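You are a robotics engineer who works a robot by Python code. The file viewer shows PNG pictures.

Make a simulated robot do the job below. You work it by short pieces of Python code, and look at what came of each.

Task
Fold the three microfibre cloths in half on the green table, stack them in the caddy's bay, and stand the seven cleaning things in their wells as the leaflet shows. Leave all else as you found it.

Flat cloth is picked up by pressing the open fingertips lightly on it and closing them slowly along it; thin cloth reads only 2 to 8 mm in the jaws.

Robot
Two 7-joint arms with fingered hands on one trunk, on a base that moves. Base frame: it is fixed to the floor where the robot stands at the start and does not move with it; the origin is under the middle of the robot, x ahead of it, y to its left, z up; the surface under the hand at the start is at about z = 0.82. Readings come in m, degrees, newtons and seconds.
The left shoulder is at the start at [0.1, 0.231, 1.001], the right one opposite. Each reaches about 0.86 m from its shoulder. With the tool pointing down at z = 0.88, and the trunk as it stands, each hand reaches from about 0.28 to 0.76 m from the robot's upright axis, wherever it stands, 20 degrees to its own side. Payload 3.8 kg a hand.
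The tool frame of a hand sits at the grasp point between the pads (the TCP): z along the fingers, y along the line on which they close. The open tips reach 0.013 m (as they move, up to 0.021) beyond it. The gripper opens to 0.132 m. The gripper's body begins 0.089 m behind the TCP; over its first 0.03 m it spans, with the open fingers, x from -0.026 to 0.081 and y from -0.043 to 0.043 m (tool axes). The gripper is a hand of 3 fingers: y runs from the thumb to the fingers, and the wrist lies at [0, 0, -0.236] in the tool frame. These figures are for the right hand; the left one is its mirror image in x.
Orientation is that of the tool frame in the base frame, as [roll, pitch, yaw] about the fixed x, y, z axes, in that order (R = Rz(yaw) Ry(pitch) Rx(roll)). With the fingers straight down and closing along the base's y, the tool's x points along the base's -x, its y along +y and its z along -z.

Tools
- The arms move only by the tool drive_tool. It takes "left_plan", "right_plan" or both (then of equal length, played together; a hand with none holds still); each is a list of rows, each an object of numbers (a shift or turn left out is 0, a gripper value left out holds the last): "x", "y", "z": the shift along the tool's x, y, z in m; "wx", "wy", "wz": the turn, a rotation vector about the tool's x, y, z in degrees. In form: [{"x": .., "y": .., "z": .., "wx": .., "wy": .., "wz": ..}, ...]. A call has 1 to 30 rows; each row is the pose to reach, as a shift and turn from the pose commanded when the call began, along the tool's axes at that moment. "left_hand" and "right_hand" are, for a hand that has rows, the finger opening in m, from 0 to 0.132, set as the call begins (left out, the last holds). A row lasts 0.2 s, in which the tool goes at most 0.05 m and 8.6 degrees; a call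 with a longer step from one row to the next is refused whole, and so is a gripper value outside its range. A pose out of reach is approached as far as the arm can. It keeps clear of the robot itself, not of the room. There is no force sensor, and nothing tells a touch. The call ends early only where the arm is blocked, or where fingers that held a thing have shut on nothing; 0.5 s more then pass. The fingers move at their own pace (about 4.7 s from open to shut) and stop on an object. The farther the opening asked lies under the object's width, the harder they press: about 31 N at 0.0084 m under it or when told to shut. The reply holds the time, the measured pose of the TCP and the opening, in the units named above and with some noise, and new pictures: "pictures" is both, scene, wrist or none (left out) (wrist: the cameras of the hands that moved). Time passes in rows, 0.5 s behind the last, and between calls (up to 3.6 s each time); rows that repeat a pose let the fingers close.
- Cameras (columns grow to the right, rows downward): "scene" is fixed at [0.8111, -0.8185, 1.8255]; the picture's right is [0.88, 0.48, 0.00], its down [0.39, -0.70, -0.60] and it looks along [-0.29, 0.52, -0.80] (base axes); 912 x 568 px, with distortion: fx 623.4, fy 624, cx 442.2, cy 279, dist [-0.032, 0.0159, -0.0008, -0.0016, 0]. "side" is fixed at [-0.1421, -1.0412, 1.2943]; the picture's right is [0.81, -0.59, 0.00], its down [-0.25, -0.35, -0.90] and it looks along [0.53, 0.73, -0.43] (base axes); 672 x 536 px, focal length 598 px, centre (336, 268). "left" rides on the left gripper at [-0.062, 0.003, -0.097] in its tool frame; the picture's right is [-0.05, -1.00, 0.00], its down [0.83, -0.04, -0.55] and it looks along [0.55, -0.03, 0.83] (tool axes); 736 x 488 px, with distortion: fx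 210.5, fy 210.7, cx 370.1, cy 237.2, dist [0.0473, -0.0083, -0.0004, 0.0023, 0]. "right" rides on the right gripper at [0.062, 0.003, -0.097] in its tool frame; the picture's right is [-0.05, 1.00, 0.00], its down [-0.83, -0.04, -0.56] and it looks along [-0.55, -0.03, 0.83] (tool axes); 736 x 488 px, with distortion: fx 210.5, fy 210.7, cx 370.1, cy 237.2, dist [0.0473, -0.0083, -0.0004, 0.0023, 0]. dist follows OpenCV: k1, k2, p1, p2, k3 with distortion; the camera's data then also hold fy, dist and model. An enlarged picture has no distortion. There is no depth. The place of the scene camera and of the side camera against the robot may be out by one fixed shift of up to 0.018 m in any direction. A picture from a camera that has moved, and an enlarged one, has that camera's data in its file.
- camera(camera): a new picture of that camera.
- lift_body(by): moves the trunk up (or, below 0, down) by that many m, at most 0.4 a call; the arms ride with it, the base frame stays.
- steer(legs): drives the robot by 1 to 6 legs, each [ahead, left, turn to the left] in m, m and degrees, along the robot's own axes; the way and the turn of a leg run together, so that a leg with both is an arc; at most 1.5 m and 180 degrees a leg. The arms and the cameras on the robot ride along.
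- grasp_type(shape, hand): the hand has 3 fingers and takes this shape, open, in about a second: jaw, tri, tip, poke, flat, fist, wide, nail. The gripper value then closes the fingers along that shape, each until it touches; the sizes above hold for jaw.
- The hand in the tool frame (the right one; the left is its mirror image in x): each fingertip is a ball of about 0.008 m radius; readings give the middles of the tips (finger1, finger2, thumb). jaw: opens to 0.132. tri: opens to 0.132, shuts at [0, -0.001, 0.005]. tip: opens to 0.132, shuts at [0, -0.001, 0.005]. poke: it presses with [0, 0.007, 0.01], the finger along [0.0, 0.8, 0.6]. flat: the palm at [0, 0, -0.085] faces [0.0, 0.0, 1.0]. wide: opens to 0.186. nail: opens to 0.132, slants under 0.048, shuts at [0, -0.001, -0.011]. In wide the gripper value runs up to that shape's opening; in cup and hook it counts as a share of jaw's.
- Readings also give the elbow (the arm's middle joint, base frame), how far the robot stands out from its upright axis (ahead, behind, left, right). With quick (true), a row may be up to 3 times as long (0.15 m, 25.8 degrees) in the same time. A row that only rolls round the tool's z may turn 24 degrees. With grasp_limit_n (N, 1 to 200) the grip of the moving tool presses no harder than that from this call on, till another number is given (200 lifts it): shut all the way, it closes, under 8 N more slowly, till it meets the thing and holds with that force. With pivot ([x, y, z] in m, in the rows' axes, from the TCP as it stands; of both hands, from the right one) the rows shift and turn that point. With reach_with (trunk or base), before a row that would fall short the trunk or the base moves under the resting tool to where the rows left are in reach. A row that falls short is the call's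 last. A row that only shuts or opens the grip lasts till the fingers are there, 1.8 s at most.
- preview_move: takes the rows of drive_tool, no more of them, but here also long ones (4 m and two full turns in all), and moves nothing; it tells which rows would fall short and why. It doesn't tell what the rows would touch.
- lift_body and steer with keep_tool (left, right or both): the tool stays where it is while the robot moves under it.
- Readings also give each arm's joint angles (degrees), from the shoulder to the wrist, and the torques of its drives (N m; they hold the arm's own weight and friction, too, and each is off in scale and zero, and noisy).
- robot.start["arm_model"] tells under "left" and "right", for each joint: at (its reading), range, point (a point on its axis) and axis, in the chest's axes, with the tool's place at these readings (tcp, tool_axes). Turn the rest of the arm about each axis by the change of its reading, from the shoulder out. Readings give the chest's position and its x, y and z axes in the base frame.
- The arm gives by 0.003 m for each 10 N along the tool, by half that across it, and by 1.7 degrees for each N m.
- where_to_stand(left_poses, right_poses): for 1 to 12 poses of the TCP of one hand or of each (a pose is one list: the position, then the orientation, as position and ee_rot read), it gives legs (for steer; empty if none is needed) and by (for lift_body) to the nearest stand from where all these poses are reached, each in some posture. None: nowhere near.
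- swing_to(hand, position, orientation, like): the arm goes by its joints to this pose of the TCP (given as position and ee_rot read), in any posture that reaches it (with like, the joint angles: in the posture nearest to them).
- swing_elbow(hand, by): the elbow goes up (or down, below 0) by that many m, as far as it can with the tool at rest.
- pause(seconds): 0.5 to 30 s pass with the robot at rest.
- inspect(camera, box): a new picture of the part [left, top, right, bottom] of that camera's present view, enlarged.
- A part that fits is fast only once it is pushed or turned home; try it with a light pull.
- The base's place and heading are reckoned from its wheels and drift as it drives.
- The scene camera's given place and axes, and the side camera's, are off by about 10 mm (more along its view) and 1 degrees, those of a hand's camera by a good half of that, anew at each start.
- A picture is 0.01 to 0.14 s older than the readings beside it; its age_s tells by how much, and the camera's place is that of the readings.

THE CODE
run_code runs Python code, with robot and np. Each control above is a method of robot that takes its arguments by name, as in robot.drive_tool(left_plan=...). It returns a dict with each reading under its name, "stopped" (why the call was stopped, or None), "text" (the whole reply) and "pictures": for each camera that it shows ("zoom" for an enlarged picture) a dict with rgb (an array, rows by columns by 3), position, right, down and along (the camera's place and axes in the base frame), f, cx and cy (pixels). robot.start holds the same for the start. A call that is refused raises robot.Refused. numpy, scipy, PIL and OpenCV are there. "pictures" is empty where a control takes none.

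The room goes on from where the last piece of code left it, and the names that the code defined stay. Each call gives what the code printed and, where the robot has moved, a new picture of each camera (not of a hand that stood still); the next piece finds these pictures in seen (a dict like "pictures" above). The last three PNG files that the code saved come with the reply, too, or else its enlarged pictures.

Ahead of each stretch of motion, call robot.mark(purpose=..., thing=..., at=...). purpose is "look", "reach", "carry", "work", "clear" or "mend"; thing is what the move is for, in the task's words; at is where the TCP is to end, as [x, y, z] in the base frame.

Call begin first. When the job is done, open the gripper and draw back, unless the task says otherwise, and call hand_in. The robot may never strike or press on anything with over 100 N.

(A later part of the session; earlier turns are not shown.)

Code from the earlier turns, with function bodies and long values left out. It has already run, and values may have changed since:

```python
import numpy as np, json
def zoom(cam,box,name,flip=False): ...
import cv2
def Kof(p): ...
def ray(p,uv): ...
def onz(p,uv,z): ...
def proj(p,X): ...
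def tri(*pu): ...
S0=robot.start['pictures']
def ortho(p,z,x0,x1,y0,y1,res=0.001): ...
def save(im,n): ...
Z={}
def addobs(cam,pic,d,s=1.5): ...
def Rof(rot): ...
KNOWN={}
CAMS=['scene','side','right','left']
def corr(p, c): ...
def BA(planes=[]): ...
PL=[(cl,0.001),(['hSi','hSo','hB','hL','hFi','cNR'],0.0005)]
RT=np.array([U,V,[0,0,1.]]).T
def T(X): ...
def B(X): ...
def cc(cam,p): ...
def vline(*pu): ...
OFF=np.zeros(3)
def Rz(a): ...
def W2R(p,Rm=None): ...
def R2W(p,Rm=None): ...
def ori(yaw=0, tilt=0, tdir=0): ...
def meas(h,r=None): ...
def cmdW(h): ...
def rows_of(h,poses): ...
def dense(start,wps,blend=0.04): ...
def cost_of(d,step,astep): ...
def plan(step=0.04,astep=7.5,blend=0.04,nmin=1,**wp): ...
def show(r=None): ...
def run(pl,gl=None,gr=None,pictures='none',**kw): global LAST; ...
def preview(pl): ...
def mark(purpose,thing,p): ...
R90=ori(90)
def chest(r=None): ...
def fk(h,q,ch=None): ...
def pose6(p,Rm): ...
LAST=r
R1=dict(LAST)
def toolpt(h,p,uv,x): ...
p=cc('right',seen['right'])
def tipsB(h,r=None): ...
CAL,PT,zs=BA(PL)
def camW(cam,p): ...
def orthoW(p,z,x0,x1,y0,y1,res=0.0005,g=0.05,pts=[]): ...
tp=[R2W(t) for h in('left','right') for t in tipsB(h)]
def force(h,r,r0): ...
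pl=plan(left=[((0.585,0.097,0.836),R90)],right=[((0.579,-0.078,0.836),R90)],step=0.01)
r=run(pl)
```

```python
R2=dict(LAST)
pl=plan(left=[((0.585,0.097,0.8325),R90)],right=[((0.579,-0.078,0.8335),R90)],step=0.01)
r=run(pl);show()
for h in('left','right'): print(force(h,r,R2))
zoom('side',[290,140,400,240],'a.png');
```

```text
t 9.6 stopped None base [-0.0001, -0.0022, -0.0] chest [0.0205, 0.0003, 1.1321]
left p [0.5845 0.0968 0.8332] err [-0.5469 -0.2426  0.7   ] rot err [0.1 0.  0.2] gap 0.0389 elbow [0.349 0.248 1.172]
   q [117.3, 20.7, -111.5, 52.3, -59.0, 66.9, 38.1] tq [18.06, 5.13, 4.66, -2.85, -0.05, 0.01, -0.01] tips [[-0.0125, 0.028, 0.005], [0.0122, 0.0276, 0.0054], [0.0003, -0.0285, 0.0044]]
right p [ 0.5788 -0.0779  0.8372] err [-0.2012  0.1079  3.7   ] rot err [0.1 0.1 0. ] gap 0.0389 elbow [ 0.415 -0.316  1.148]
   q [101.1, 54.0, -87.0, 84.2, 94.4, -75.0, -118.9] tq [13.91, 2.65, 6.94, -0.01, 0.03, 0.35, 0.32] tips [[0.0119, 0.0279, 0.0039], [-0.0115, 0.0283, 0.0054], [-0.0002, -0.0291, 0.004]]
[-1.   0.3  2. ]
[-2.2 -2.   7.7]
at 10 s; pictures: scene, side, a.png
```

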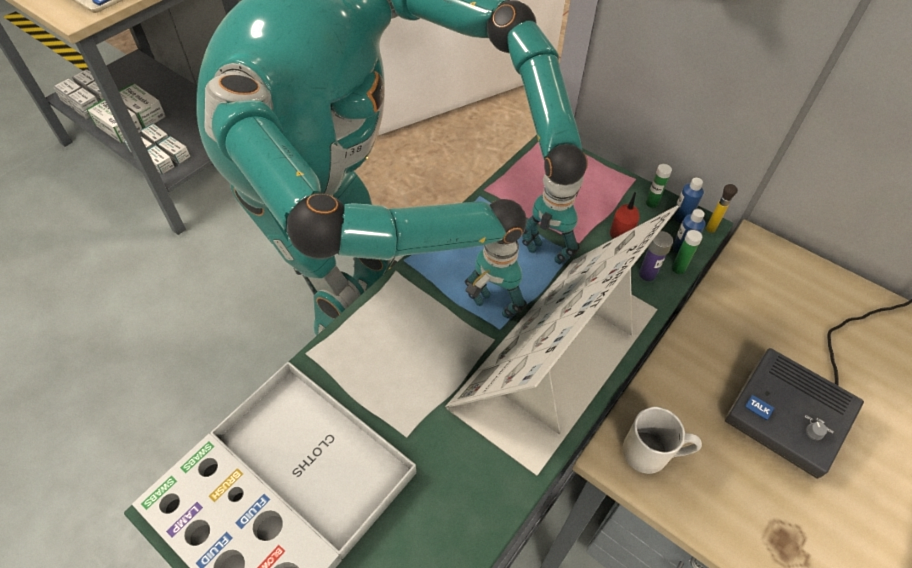

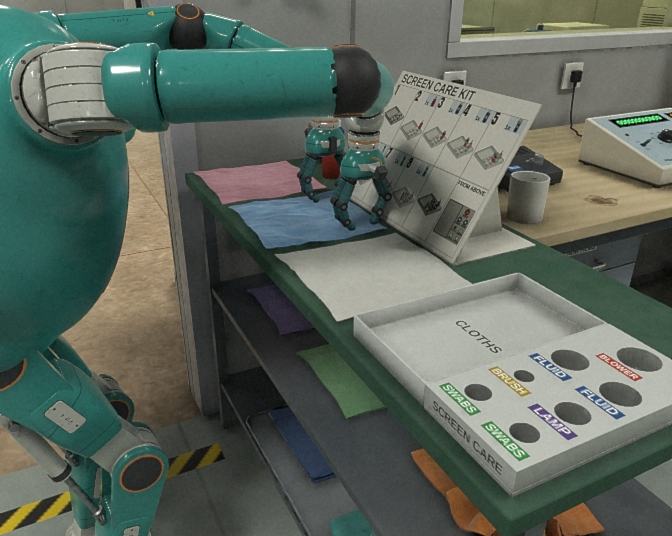

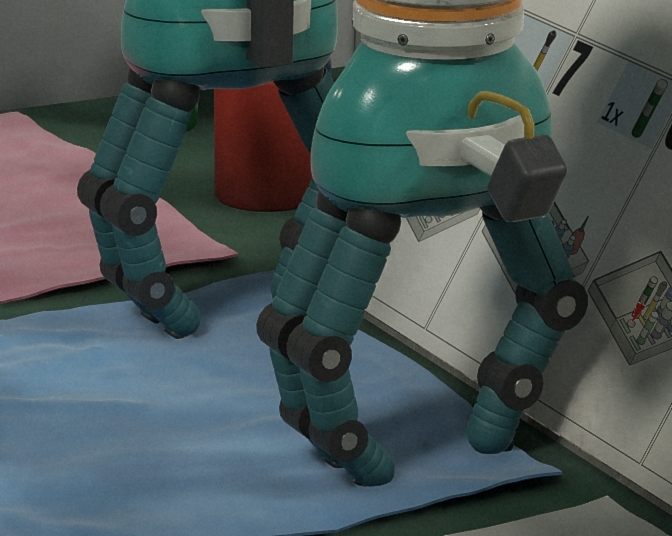

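```python
mark('work','blue microfibre cloth',(0.567,0.097,0.8315))
n=10
sh=[min(0.018,0.0026*(i+1)) for i in range(n)]
pl={'left':[(np.array([0.585-s,0.097,0.8315]),R90) for s in sh],'right':[(np.array([0.579-s,-0.078,0.835]),R90) for s in sh]}
r=run(pl,gl=0,gr=0);show()
for h in('left','right'): print(force(h,r,R2))
zoom('side',[280,150,400,250],'a.png');zoom('right',[230,130,500,330],'b.png');zoom('left',[240,130,510,330],'c.png');
```

```text
t 12.1 stopped None base [-0.0001, -0.0022, -0.0] chest [0.0205, 0.0003, 1.1323]
left p [0.5663 0.0963 0.8328] err [-0.7277 -0.7126  1.3   ] rot err [-0.   0.1  0.1] gap 0.0 elbow [0.346 0.259 1.188]
   q [119.5, 23.3, -113.7, 60.3, -58.5, 63.5, 41.8] tq [17.15, 5.92, 4.01, -2.37, -0.37, 0.12, 0.01] tips [[-0.0122, 0.0034, 0.0049], [0.0119, 0.0032, 0.005], [-0.0002, -0.0063, 0.0042]]
right p [ 0.5601 -0.0776  0.8373] err [-0.911   0.3591  2.3   ] rot err [0.2 0.2 0.1] gap 0.0 elbow [ 0.412 -0.326  1.15 ]
   q [100.8, 55.8, -86.9, 89.4, 93.6, -74.6, -115.6] tq [13.88, 4.5, 6.94, -0.01, -0.29, 0.11, 0.47] tips [[0.0115, 0.0049, 0.0052], [-0.0115, 0.0056, 0.0057], [0.0004, -0.0079, 0.0052]]
[-0.2 -1.3  2.8]
[-1.6  0.8  5.8]
at 13 s; pictures: scene, right, left, side, a.png, b.png, c.png
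```

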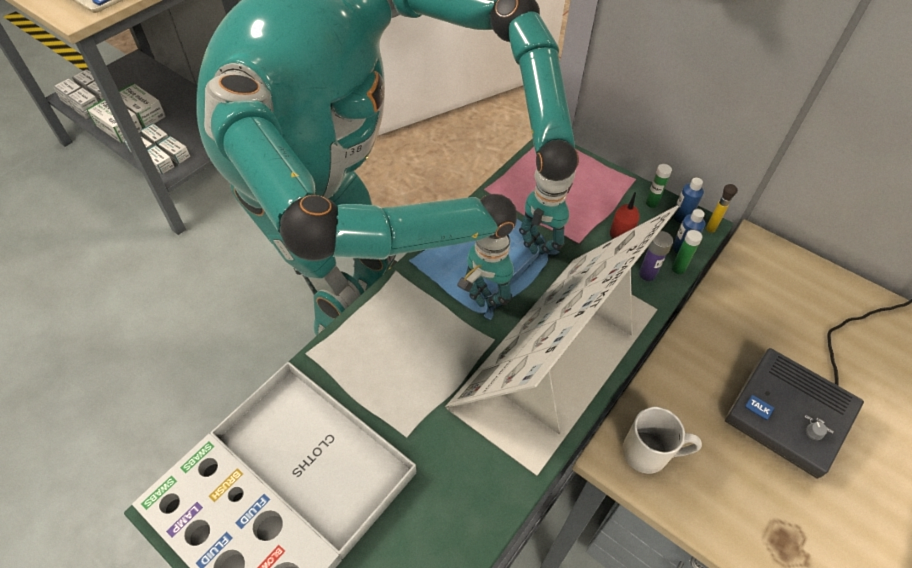

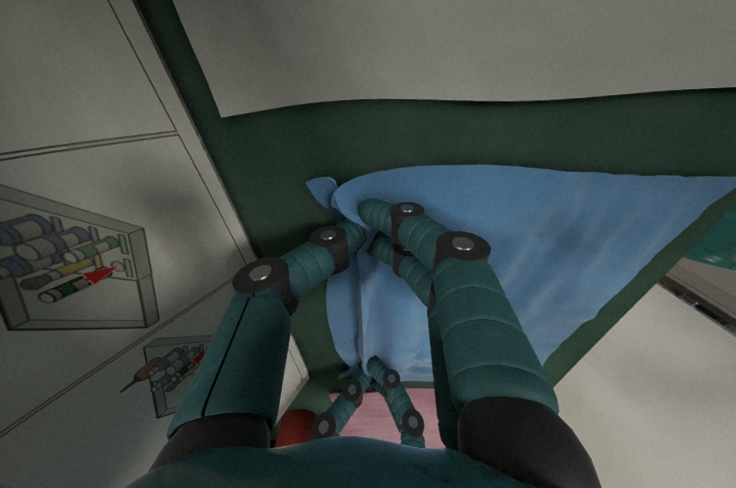

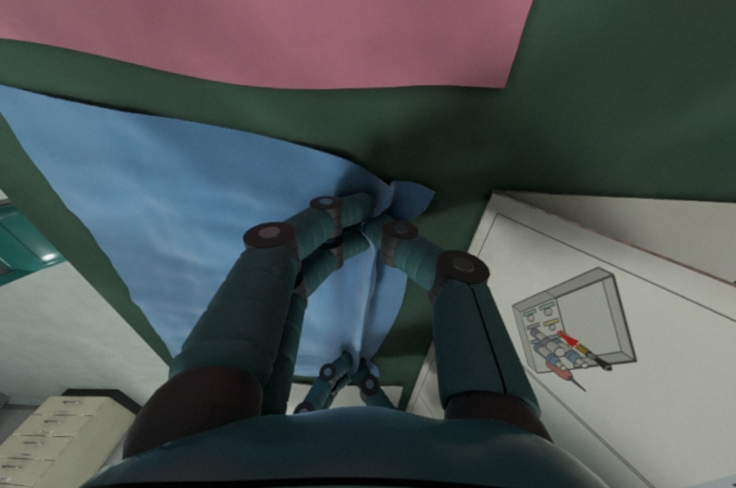

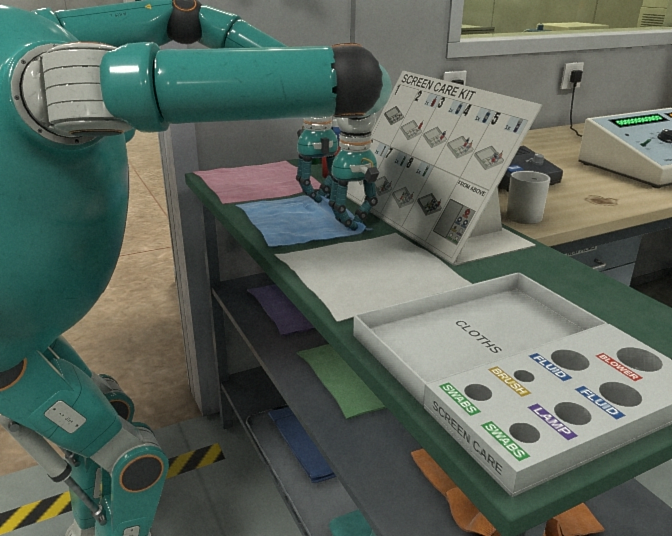

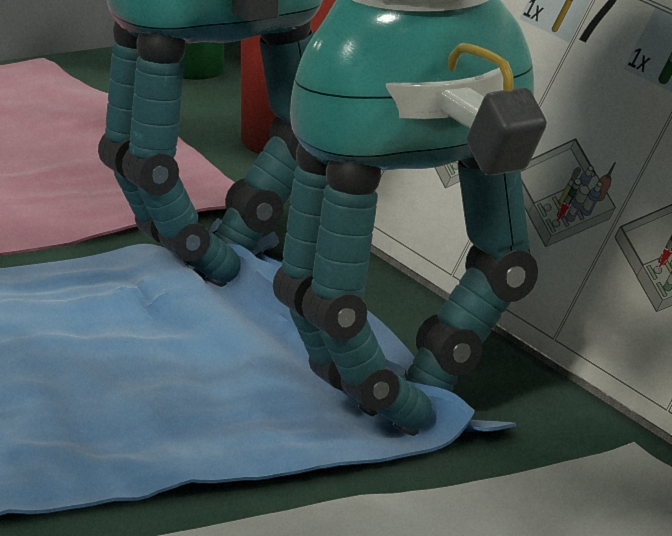

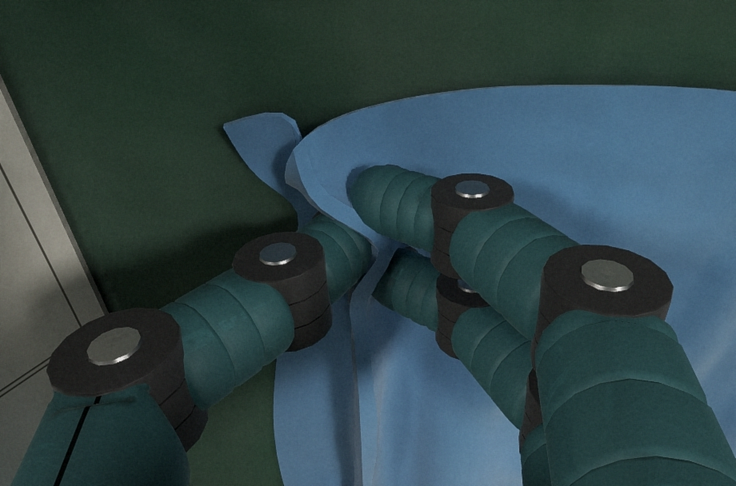

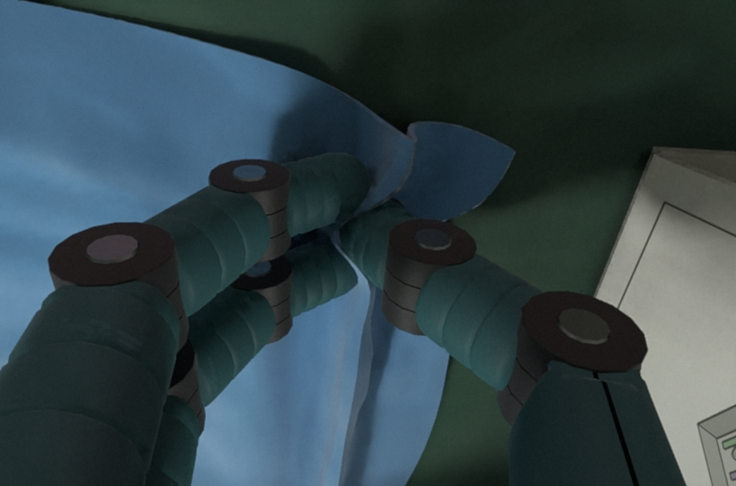

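```python
def top(v0,v1,u0=0.33,u1=0.67,z=0.825,name='a.png',pts=[],cam='scene',res=0.0005):
    c=camW(cam,seen[cam] if cam in seen else S0[cam])
    uv=proj(c,[(u,v,z) for u in(u0,u1) for v in(v0,v1)]);H,W=c['rgb'].shape[:2]
    box=[int(max(0,uv[:,0].min())),int(max(0,uv[:,1].min())),int(min(W,uv[:,0].max())),int(min(H,uv[:,1].max()))]
    p=robot.inspect(camera=cam,box=box)['pictures']['zoom']
    save(orthoW(camW(cam,p),z,u0,u1,v0,v1,pts=pts,res=res),name);return p
top(-0.18,0.2);top(-0.18,0.2,cam='side',name='b.png');
```

```text
at 13 s; pictures: a.png, b.png
```

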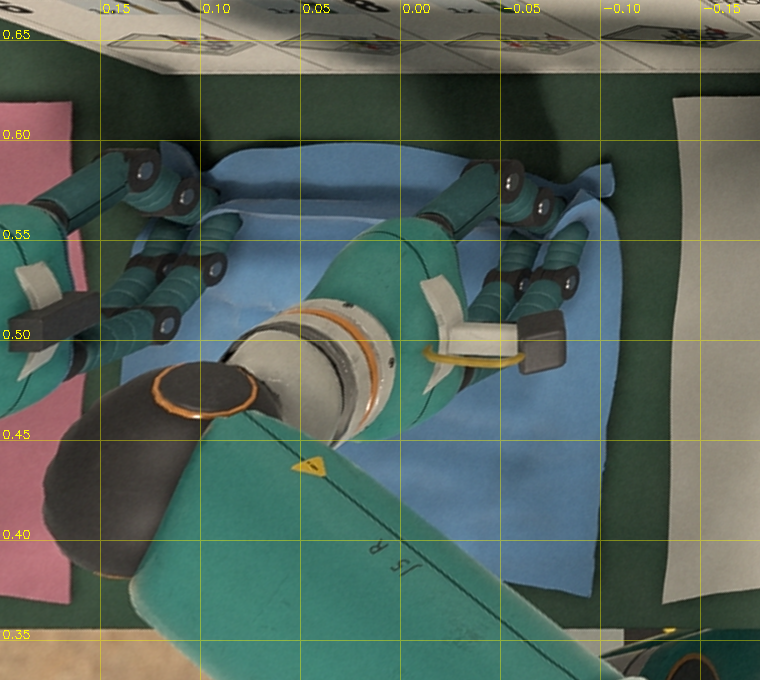

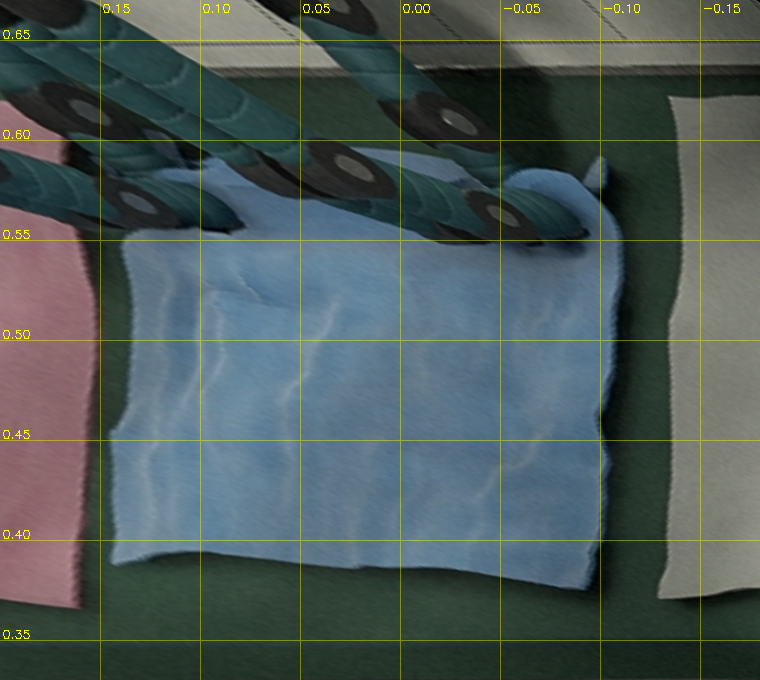

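```python
mark('work','blue microfibre cloth',(0.47,0.10,0.865))
pl=plan(left=[((0.553,0.097,0.872),ori(90,10)),((0.505,0.099,0.888),ori(90,30)),((0.468,0.10,0.865),ori(90,50))],
        right=[((0.545,-0.077,0.878),ori(90,10)),((0.49,-0.074,0.895),ori(90,30)),((0.448,-0.072,0.868),ori(90,50))],step=0.015,astep=6)
print(preview({h:v[::2] for h,v in pl.items()})['text'])
r=run(pl);show()
zoom('side',[200,140,400,270],'a.png');zoom('right',[200,100,540,350],'b.png');zoom('scene',[390,180,590,340],'c.png');
```

```text
every row is in reach
left fingertips at the last pose, as now bent (base frame): [[0.485, 0.031, 0.862], [0.481, 0.007, 0.861], [0.488, 0.018, 0.869]]
right fingertips at the last pose, as now bent (base frame): [[0.431, -0.159, 0.865], [0.435, -0.136, 0.862], [0.441, -0.149, 0.873]]
t 15.4 stopped None base [-0.0001, -0.0022, -0.0] chest [0.0209, 0.0001, 1.1332]
left p [0.4686 0.0996 0.8655] err [ 0.6213 -0.4186  0.5   ] rot err [-0.2  0.1 -0.2] gap 0.0 elbow [0.331 0.285 1.249]
   q [129.0, 30.4, -124.8, 127.8, -150.1, 71.8, 141.0] tq [13.63, 4.5, 3.62, -0.42, -0.21, 0.75, -0.08] tips [[-0.0122, 0.0034, 0.0049], [0.0119, 0.0032, 0.005], [-0.0002, -0.0052, 0.0044]]
right p [ 0.4485 -0.0715  0.869 ] err [0.4519 0.5377 1.    ] rot err [0.1 0.1 0.2] gap 0.0 elbow [ 0.417 -0.307  1.131]
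   q [99.9, 51.3, -103.0, 143.6, 25.2, -103.3, -50.0] tq [12.49, 2.87, 6.36, 1.88, -0.13, -0.64, 0.34] tips [[0.0121, 0.0042, 0.0049], [-0.0124, 0.0046, 0.0039], [0.0004, -0.0045, 0.0034]]
at 16 s; pictures: scene, right, left, side, a.png, b.png, c.png
```

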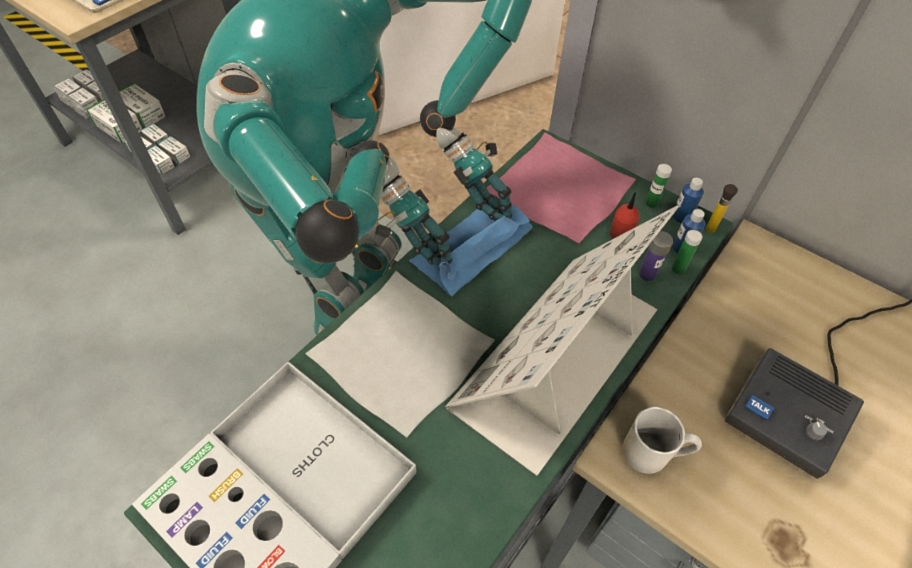

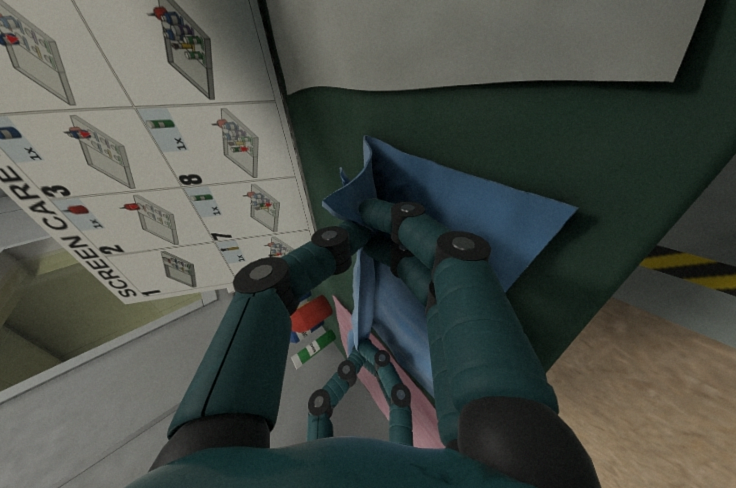

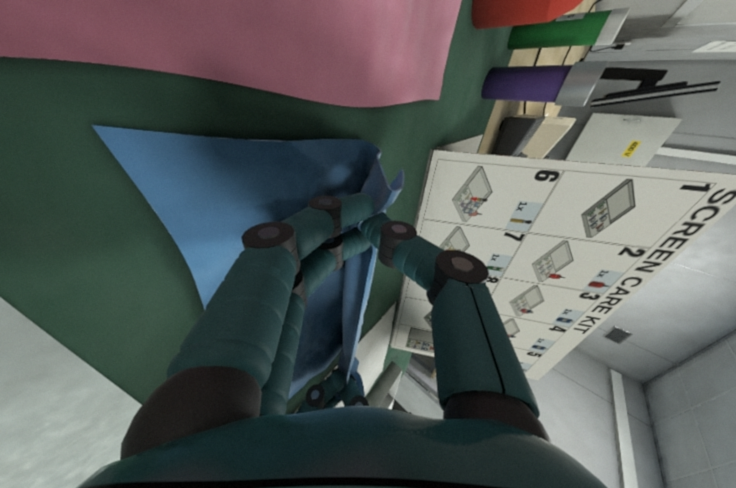

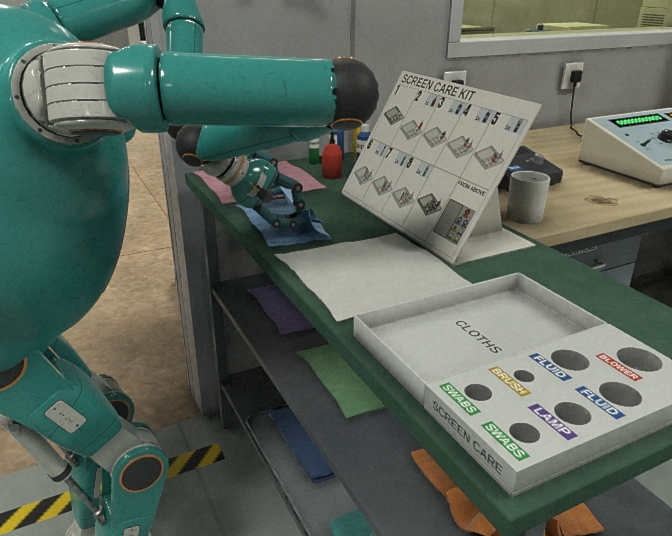

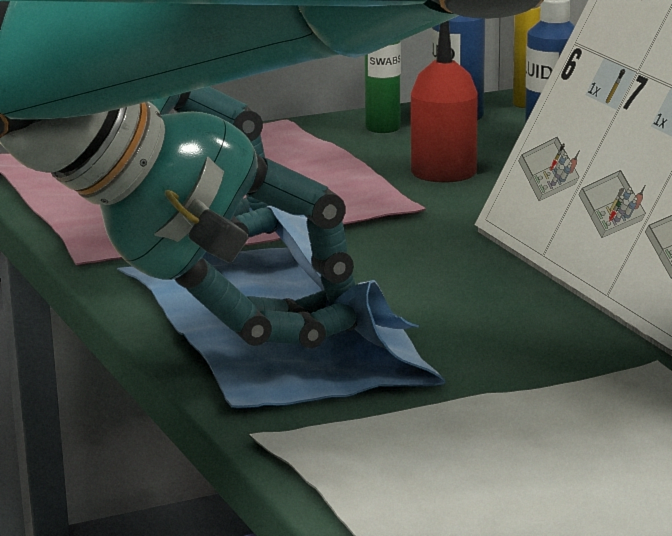

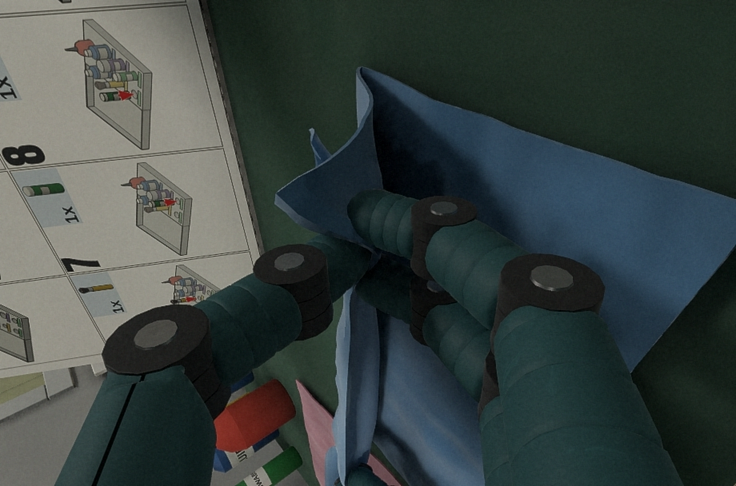

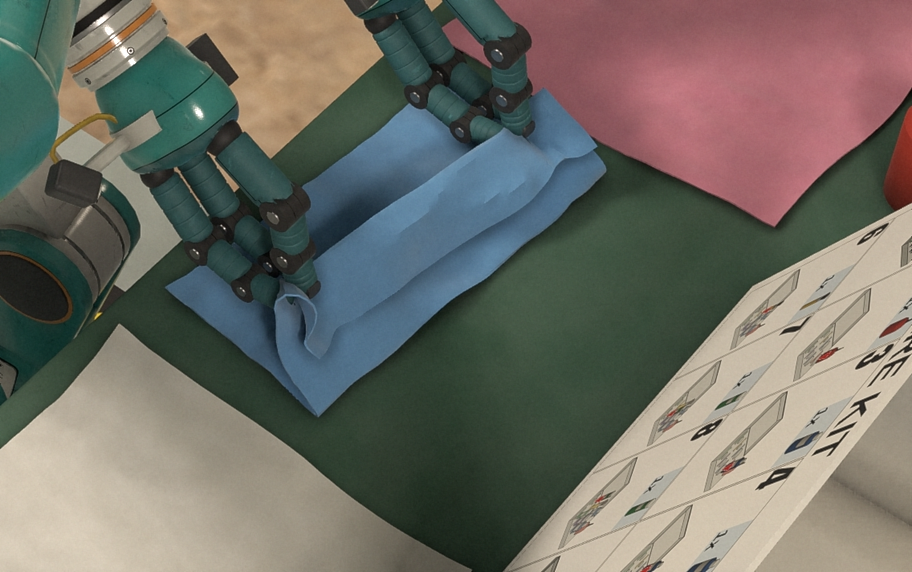

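```python
mark('mend','blue microfibre cloth',(0.57,0.097,0.834))
pl=plan(left=[((0.505,0.099,0.885),ori(90,30)),((0.553,0.097,0.868),ori(90,8)),((0.567,0.097,0.834),R90)],
        right=[((0.49,-0.074,0.89),ori(90,30)),((0.545,-0.077,0.872),ori(90,8)),((0.561,-0.078,0.8375),R90)],step=0.02,astep=7)
r=run(pl)
sh=[min(0.012,0.002*(i+1)) for i in range(8)]
pl={'left':[(np.array([0.567+s,0.097,0.8328]),R90) for s in sh],'right':[(np.array([0.561+s,-0.078,0.8363]),R90) for s in sh]}
r=run(pl,gl=0.04,gr=0.04);show()
top(-0.18,0.2,cam='side',name='b.png');zoom('side',[220,150,420,270],'a.png');
```

```text
t 20.2 stopped None base [-0.0001, -0.0022, -0.0] chest [0.0194, -0.0001, 1.1355]
left p [0.5794 0.0973 0.8329] err [0.3872 0.3118 0.1   ] rot err [-0.1 -0.   0.2] gap 0.0409 elbow [0.347 0.253 1.176]
   q [116.6, 21.5, -111.2, 54.3, -59.8, 66.0, 39.2] tq [18.71, 5.79, 5.18, -2.33, -0.05, 0.07, 0.02] tips [[-0.0117, 0.0281, 0.0041], [0.0121, 0.0281, 0.0047], [0.0004, -0.0294, 0.0043]]
right p [ 0.5728 -0.0782  0.8365] err [-0.2334 -0.2131  0.2   ] rot err [-0.   0.2  0.1] gap 0.0149 elbow [ 0.413 -0.317  1.156]
   q [101.6, 54.1, -89.3, 85.4, 95.2, -73.4, -118.2] tq [17.47, 3.89, 8.76, -0.07, 0.1, -0.14, 0.3] tips [[0.0117, 0.0121, 0.0039], [-0.0115, 0.011, 0.0029], [-0.0003, -0.0122, 0.0018]]
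at 21 s; pictures: scene, right, left, side, b.png, a.png
```

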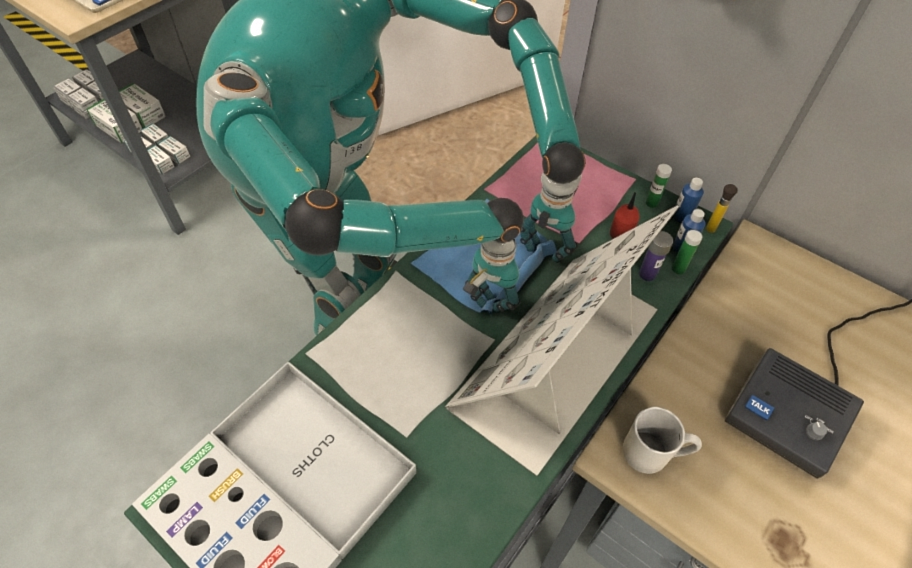

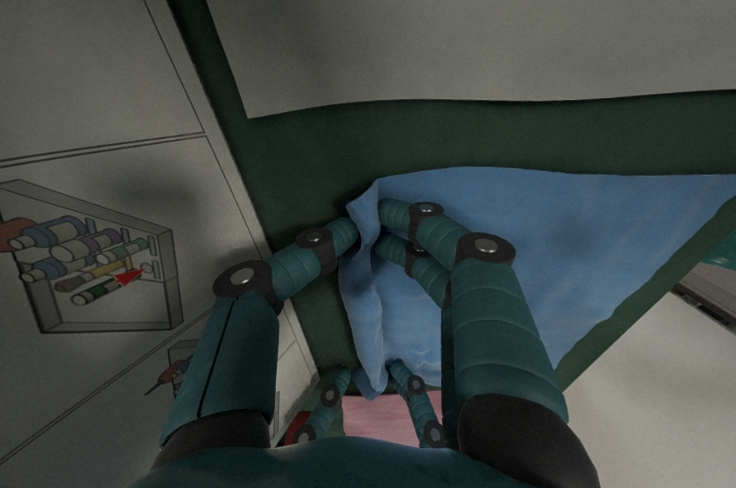

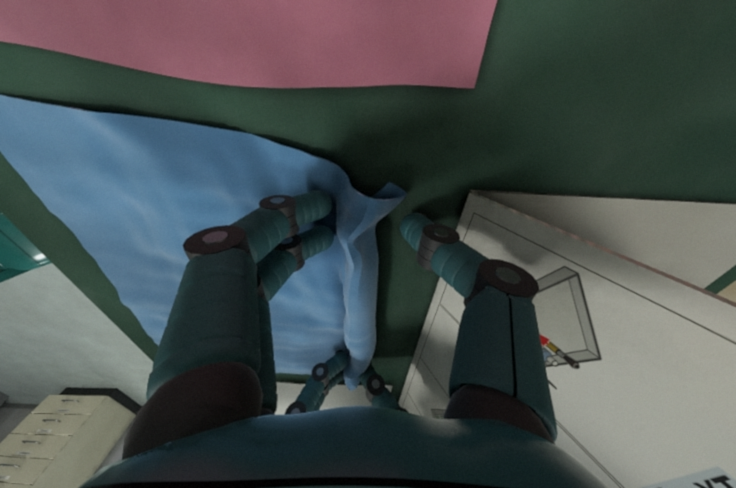

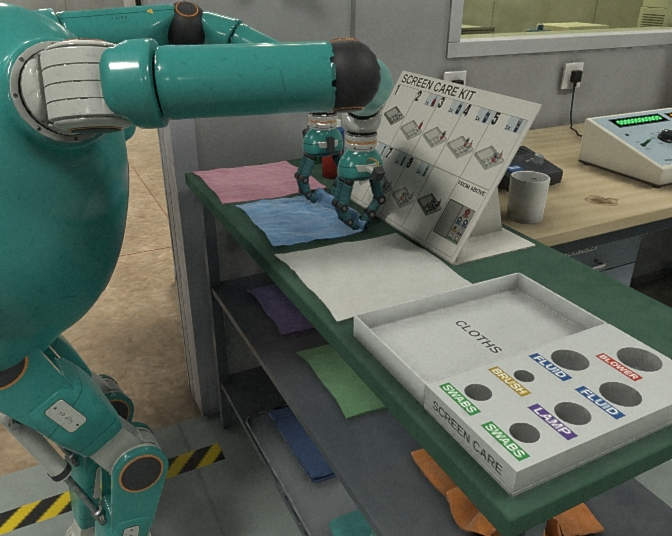

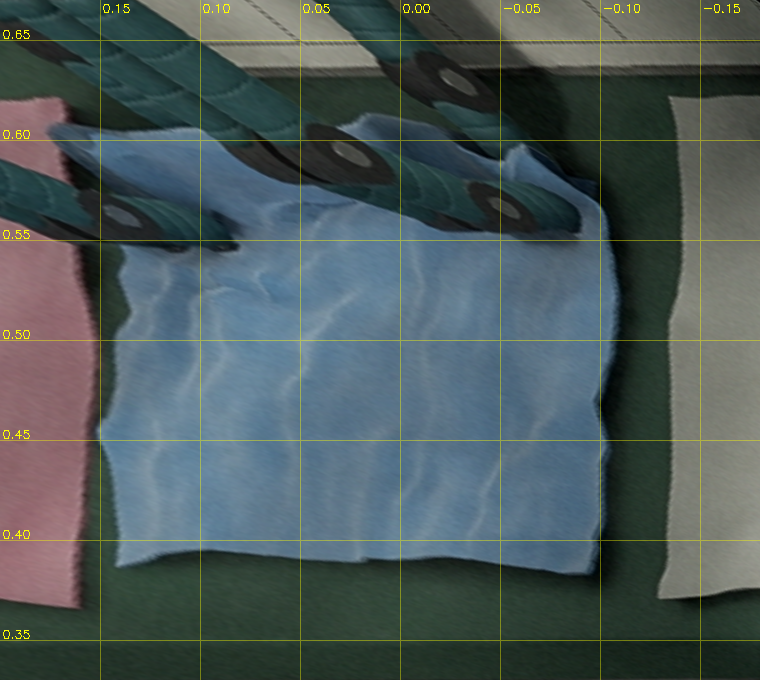

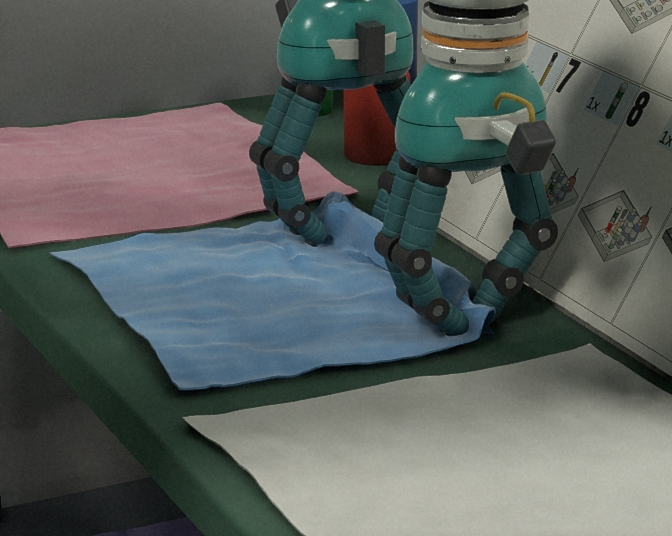

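```python
mark('reach','blue microfibre cloth',(0.519,0.097,0.85))
pl=plan(left=[((0.579,0.097,0.878),R90),((0.525,0.097,0.878),R90),((0.519,0.097,0.85),R90)],
        right=[((0.573,-0.078,0.882),R90),((0.517,-0.076,0.882),R90),((0.510,-0.074,0.853),R90)],step=0.02,blend=0.02)
r=run(pl,gl=0.04,gr=0.04);show();R2=dict(LAST)
tp=[R2W(t) for h in('left','right') for t in tipsB(h)]
top(-0.18,0.2,cam='side',name='b.png',pts=tp);top(-0.18,0.2,name='a.png',pts=tp)
save(np.hstack([orthoW(camW('left',seen['left']),0.825,0.33,0.67,0.0,0.2,pts=tp),orthoW(camW('right',seen['right']),0.825,0.33,0.67,-0.18,0.0,pts=tp)]),'c.png')
```

```text
t 22.5 stopped None base [-0.0001, -0.0022, -0.0] chest [0.0213, -0.0002, 1.1324]
left p [0.5193 0.0968 0.8502] err [ 0.3175 -0.2169  0.2   ] rot err [-0.3 -0.   0.2] gap 0.0409 elbow [0.336 0.288 1.228]
   q [124.8, 30.2, -114.9, 78.5, -61.1, 58.7, 51.7] tq [17.23, 5.14, 5.94, -2.1, -0.02, 0.08, -0.05] tips [[-0.0117, 0.0281, 0.0041], [0.0121, 0.0281, 0.0047], [0.0004, -0.0294, 0.0043]]
right p [ 0.5097 -0.0745  0.8525] err [-0.2635 -0.4796 -0.5   ] rot err [ 0.  -0.   0.1] gap 0.0393 elbow [ 0.404 -0.342  1.172]
   q [104.4, 60.0, -89.7, 102.9, 93.3, -73.4, -105.7] tq [16.23, 3.66, 8.77, 0.73, 0.08, 0.07, 0.39] tips [[0.0116, 0.0284, 0.0052], [-0.0129, 0.0271, 0.0053], [-0.0007, -0.029, 0.0042]]
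at 23 s; pictures: scene, right, left, side, b.png, a.png, c.png
```

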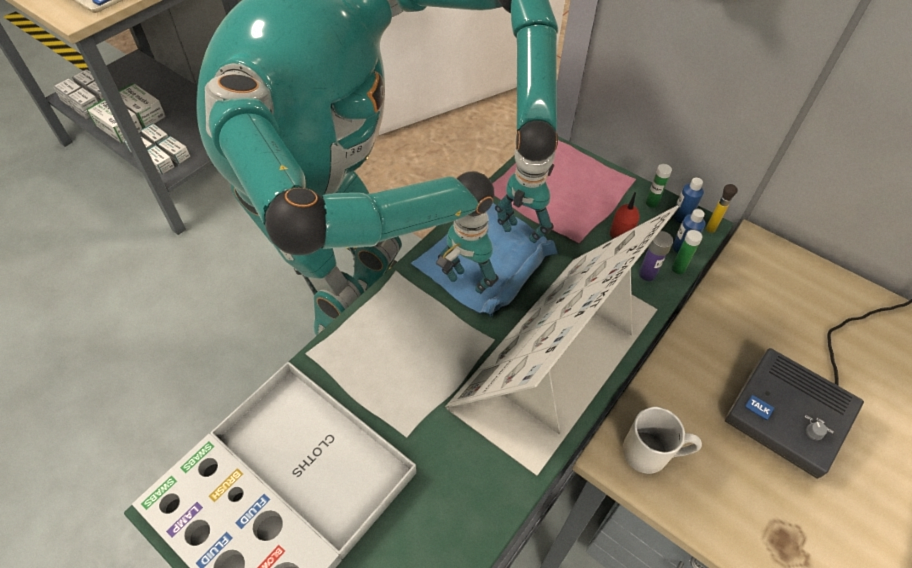

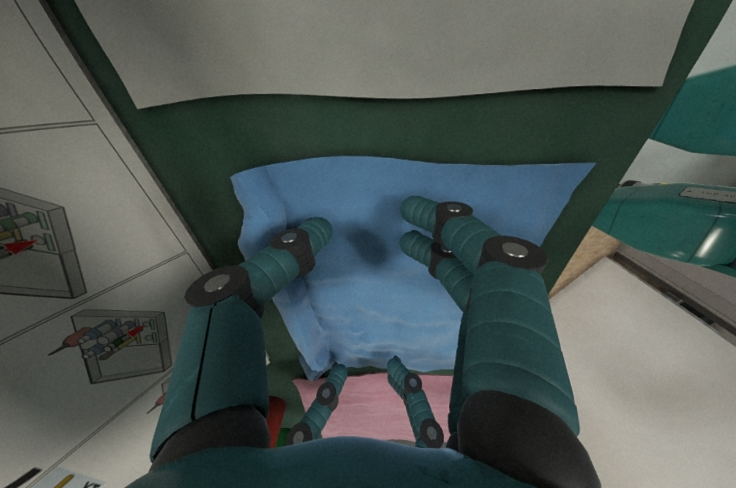

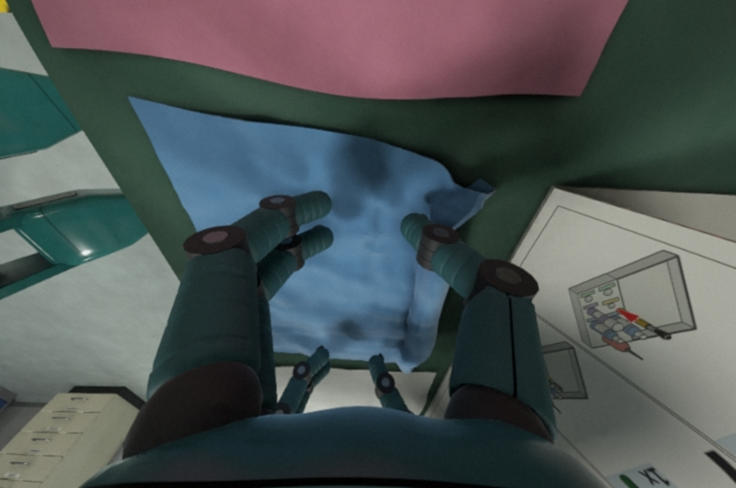

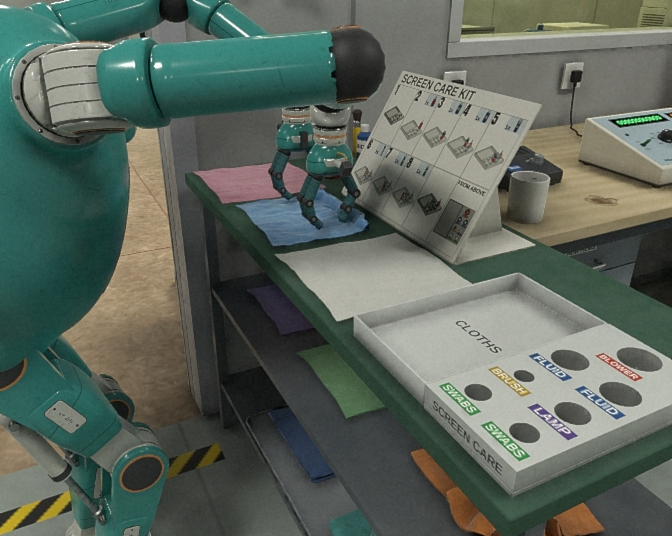

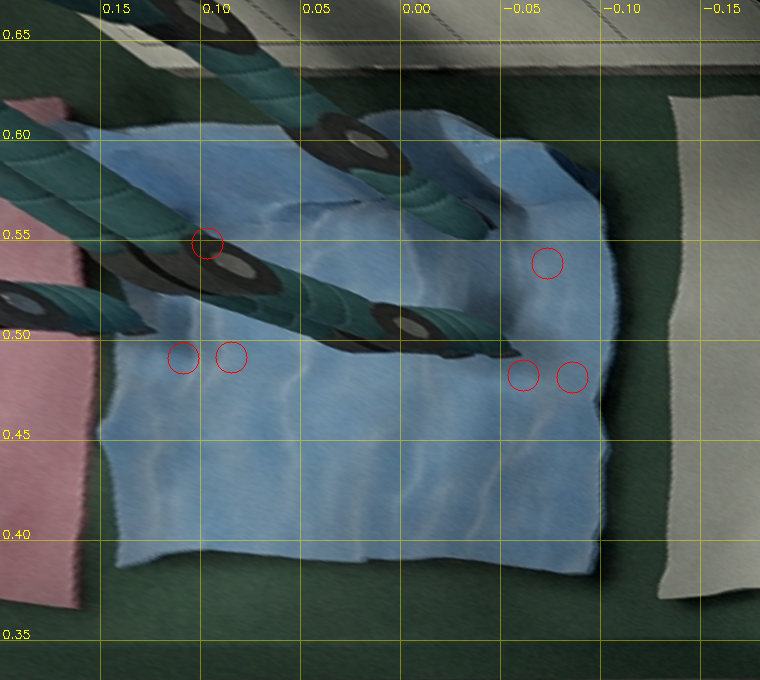

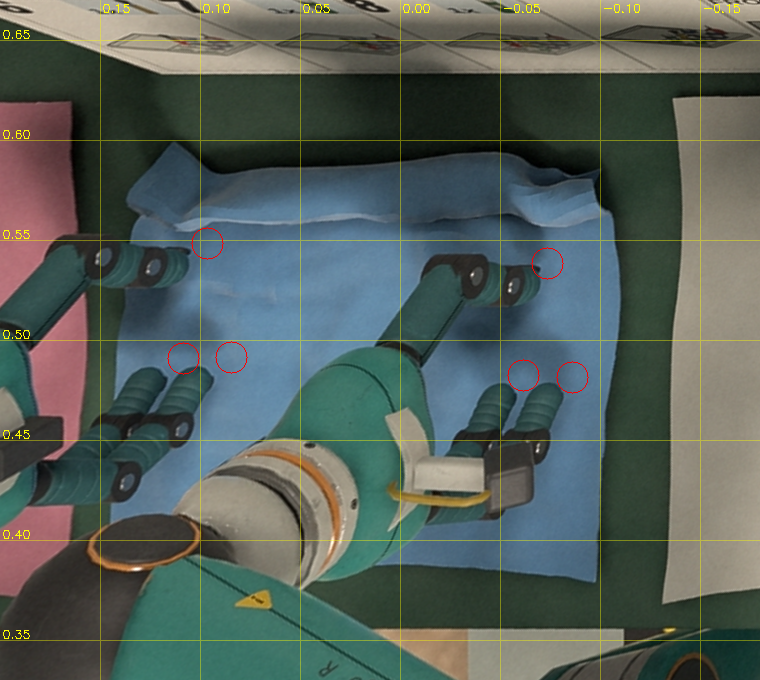

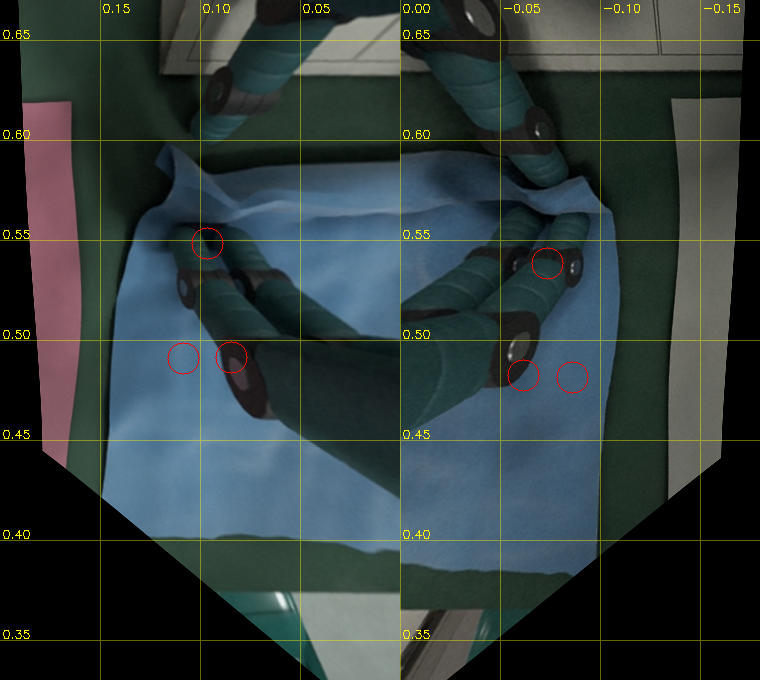

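```python
def fresh(*cams):
    for c in cams: seen[c]=robot.camera(camera=c)['pictures'][c]
def hold(n,*hands): return {h:[cmdW(h)]*n for h in hands}
r=run(plan(left=[((0.5175,0.097,0.8315),R90)],right=[((0.5085,-0.074,0.835),R90)],step=0.008));show()
for h in('left','right'): print(force(h,r,R2))
mark('work','blue microfibre cloth',(0.5175,0.097,0.955))
r=run(hold(8,'left','right'),gl=0,gr=0);show()
zoom('side',[220,150,420,270],'a.png');
r=run(plan(left=[((0.535,0.097,0.957),R90)],right=[((0.535,-0.074,0.96),R90)],step=0.015));show()
zoom('side',[220,100,440,270],'b.png');zoom('scene',[390,150,600,340],'c.png');
```

```text
t 23.8 stopped None base [-0.0001, -0.0022, -0.0] chest [0.0208, -0.0001, 1.1326]
left p [0.5178 0.0967 0.832 ] err [ 0.3053 -0.2724  0.5   ] rot err [-0.3 -0.   0.2] gap 0.0409 elbow [0.339 0.285 1.218]
   q [123.1, 29.2, -115.5, 78.1, -62.2, 57.1, 52.1] tq [17.33, 5.75, 5.52, -1.27, 0.12, 0.21, 0.0] tips [[-0.0117, 0.0281, 0.0041], [0.0121, 0.0281, 0.0047], [0.0004, -0.0294, 0.0043]]
right p [ 0.5086 -0.0746  0.8367] err [ 0.1354 -0.5664  1.7   ] rot err [ 0.  -0.1  0.1] gap 0.0393 elbow [ 0.405 -0.341  1.163]
   q [102.7, 59.2, -90.2, 102.6, 91.6, -72.1, -105.2] tq [13.86, 2.54, 7.37, 0.19, 0.16, 0.25, 0.42] tips [[0.0116, 0.0284, 0.0052], [-0.0129, 0.0271, 0.0053], [-0.0007, -0.029, 0.0042]]
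[ 2.2 -1.5 -1.6]
[-1.4 -1.4  6.8]
t 28.7 stopped None base [-0.0001, -0.0022, -0.0] chest [0.0213, -0.0001, 1.1324]
left p [0.5175 0.0972 0.8316] err [0.0239 0.1867 0.1   ] rot err [ 0.  -0.2  0.1] gap 0.0007 elbow [0.339 0.285 1.218]
   q [123.4, 29.2, -115.8, 78.4, -62.5, 56.9, 52.6] tq [16.85, 4.95, 5.41, -2.69, -0.03, 0.07, -0.02] tips [[-0.0128, -0.0001, 0.0028], [0.0123, -0.0012, 0.0031], [-0.0005, -0.0068, 0.0012]]
right p [ 0.5092 -0.0743  0.8356] err [ 0.6931 -0.2681  0.6   ] rot err [ 0.  -0.1  0.1] gap 0.0 elbow [ 0.406 -0.341  1.163]
   q [102.7, 59.1, -90.2, 102.5, 91.5, -72.0, -105.3] tq [15.78, 3.9, 8.76, 1.02, 0.26, -0.12, 0.36] tips [[0.0122, 0.0078, 0.0037], [-0.0115, 0.0022, 0.0038], [0.0001, -0.0016, 0.0015]]
t 31.4 stopped None base [-0.0001, -0.0022, -0.0] chest [0.0211, 0.0, 1.1328]
left p [0.5353 0.0974 0.957 ] err [0.344  0.3922 0.    ] rot err [ 0.  -0.2  0.3] gap 0.0 elbow [0.321 0.29  1.274]
   q [132.0, 33.3, -109.5, 74.0, -56.1, 71.0, 47.3] tq [17.07, 4.92, 5.88, -3.15, -0.02, 0.03, -0.03] tips [[-0.0113, 0.0013, 0.0041], [0.0117, 0.0007, 0.0039], [-0.0007, -0.0032, 0.0015]]
right p [ 0.5348 -0.0739  0.9604] err [-0.1947  0.0518  0.4   ] rot err [ 0.  -0.   0.1] gap 0.0 elbow [ 0.398 -0.339  1.217]
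   q [112.8, 61.7, -83.8, 96.6, 102.7, -84.8, -112.0] tq [16.02, 3.86, 8.78, 0.3, 0.05, -0.03, 0.42] tips [[0.011, 0.0034, 0.0057], [-0.0121, 0.0071, 0.0056], [-0.0002, -0.0082, 0.0029]]
at 31 s; pictures: scene, right, left, side, a.png, b.png, c.png
```

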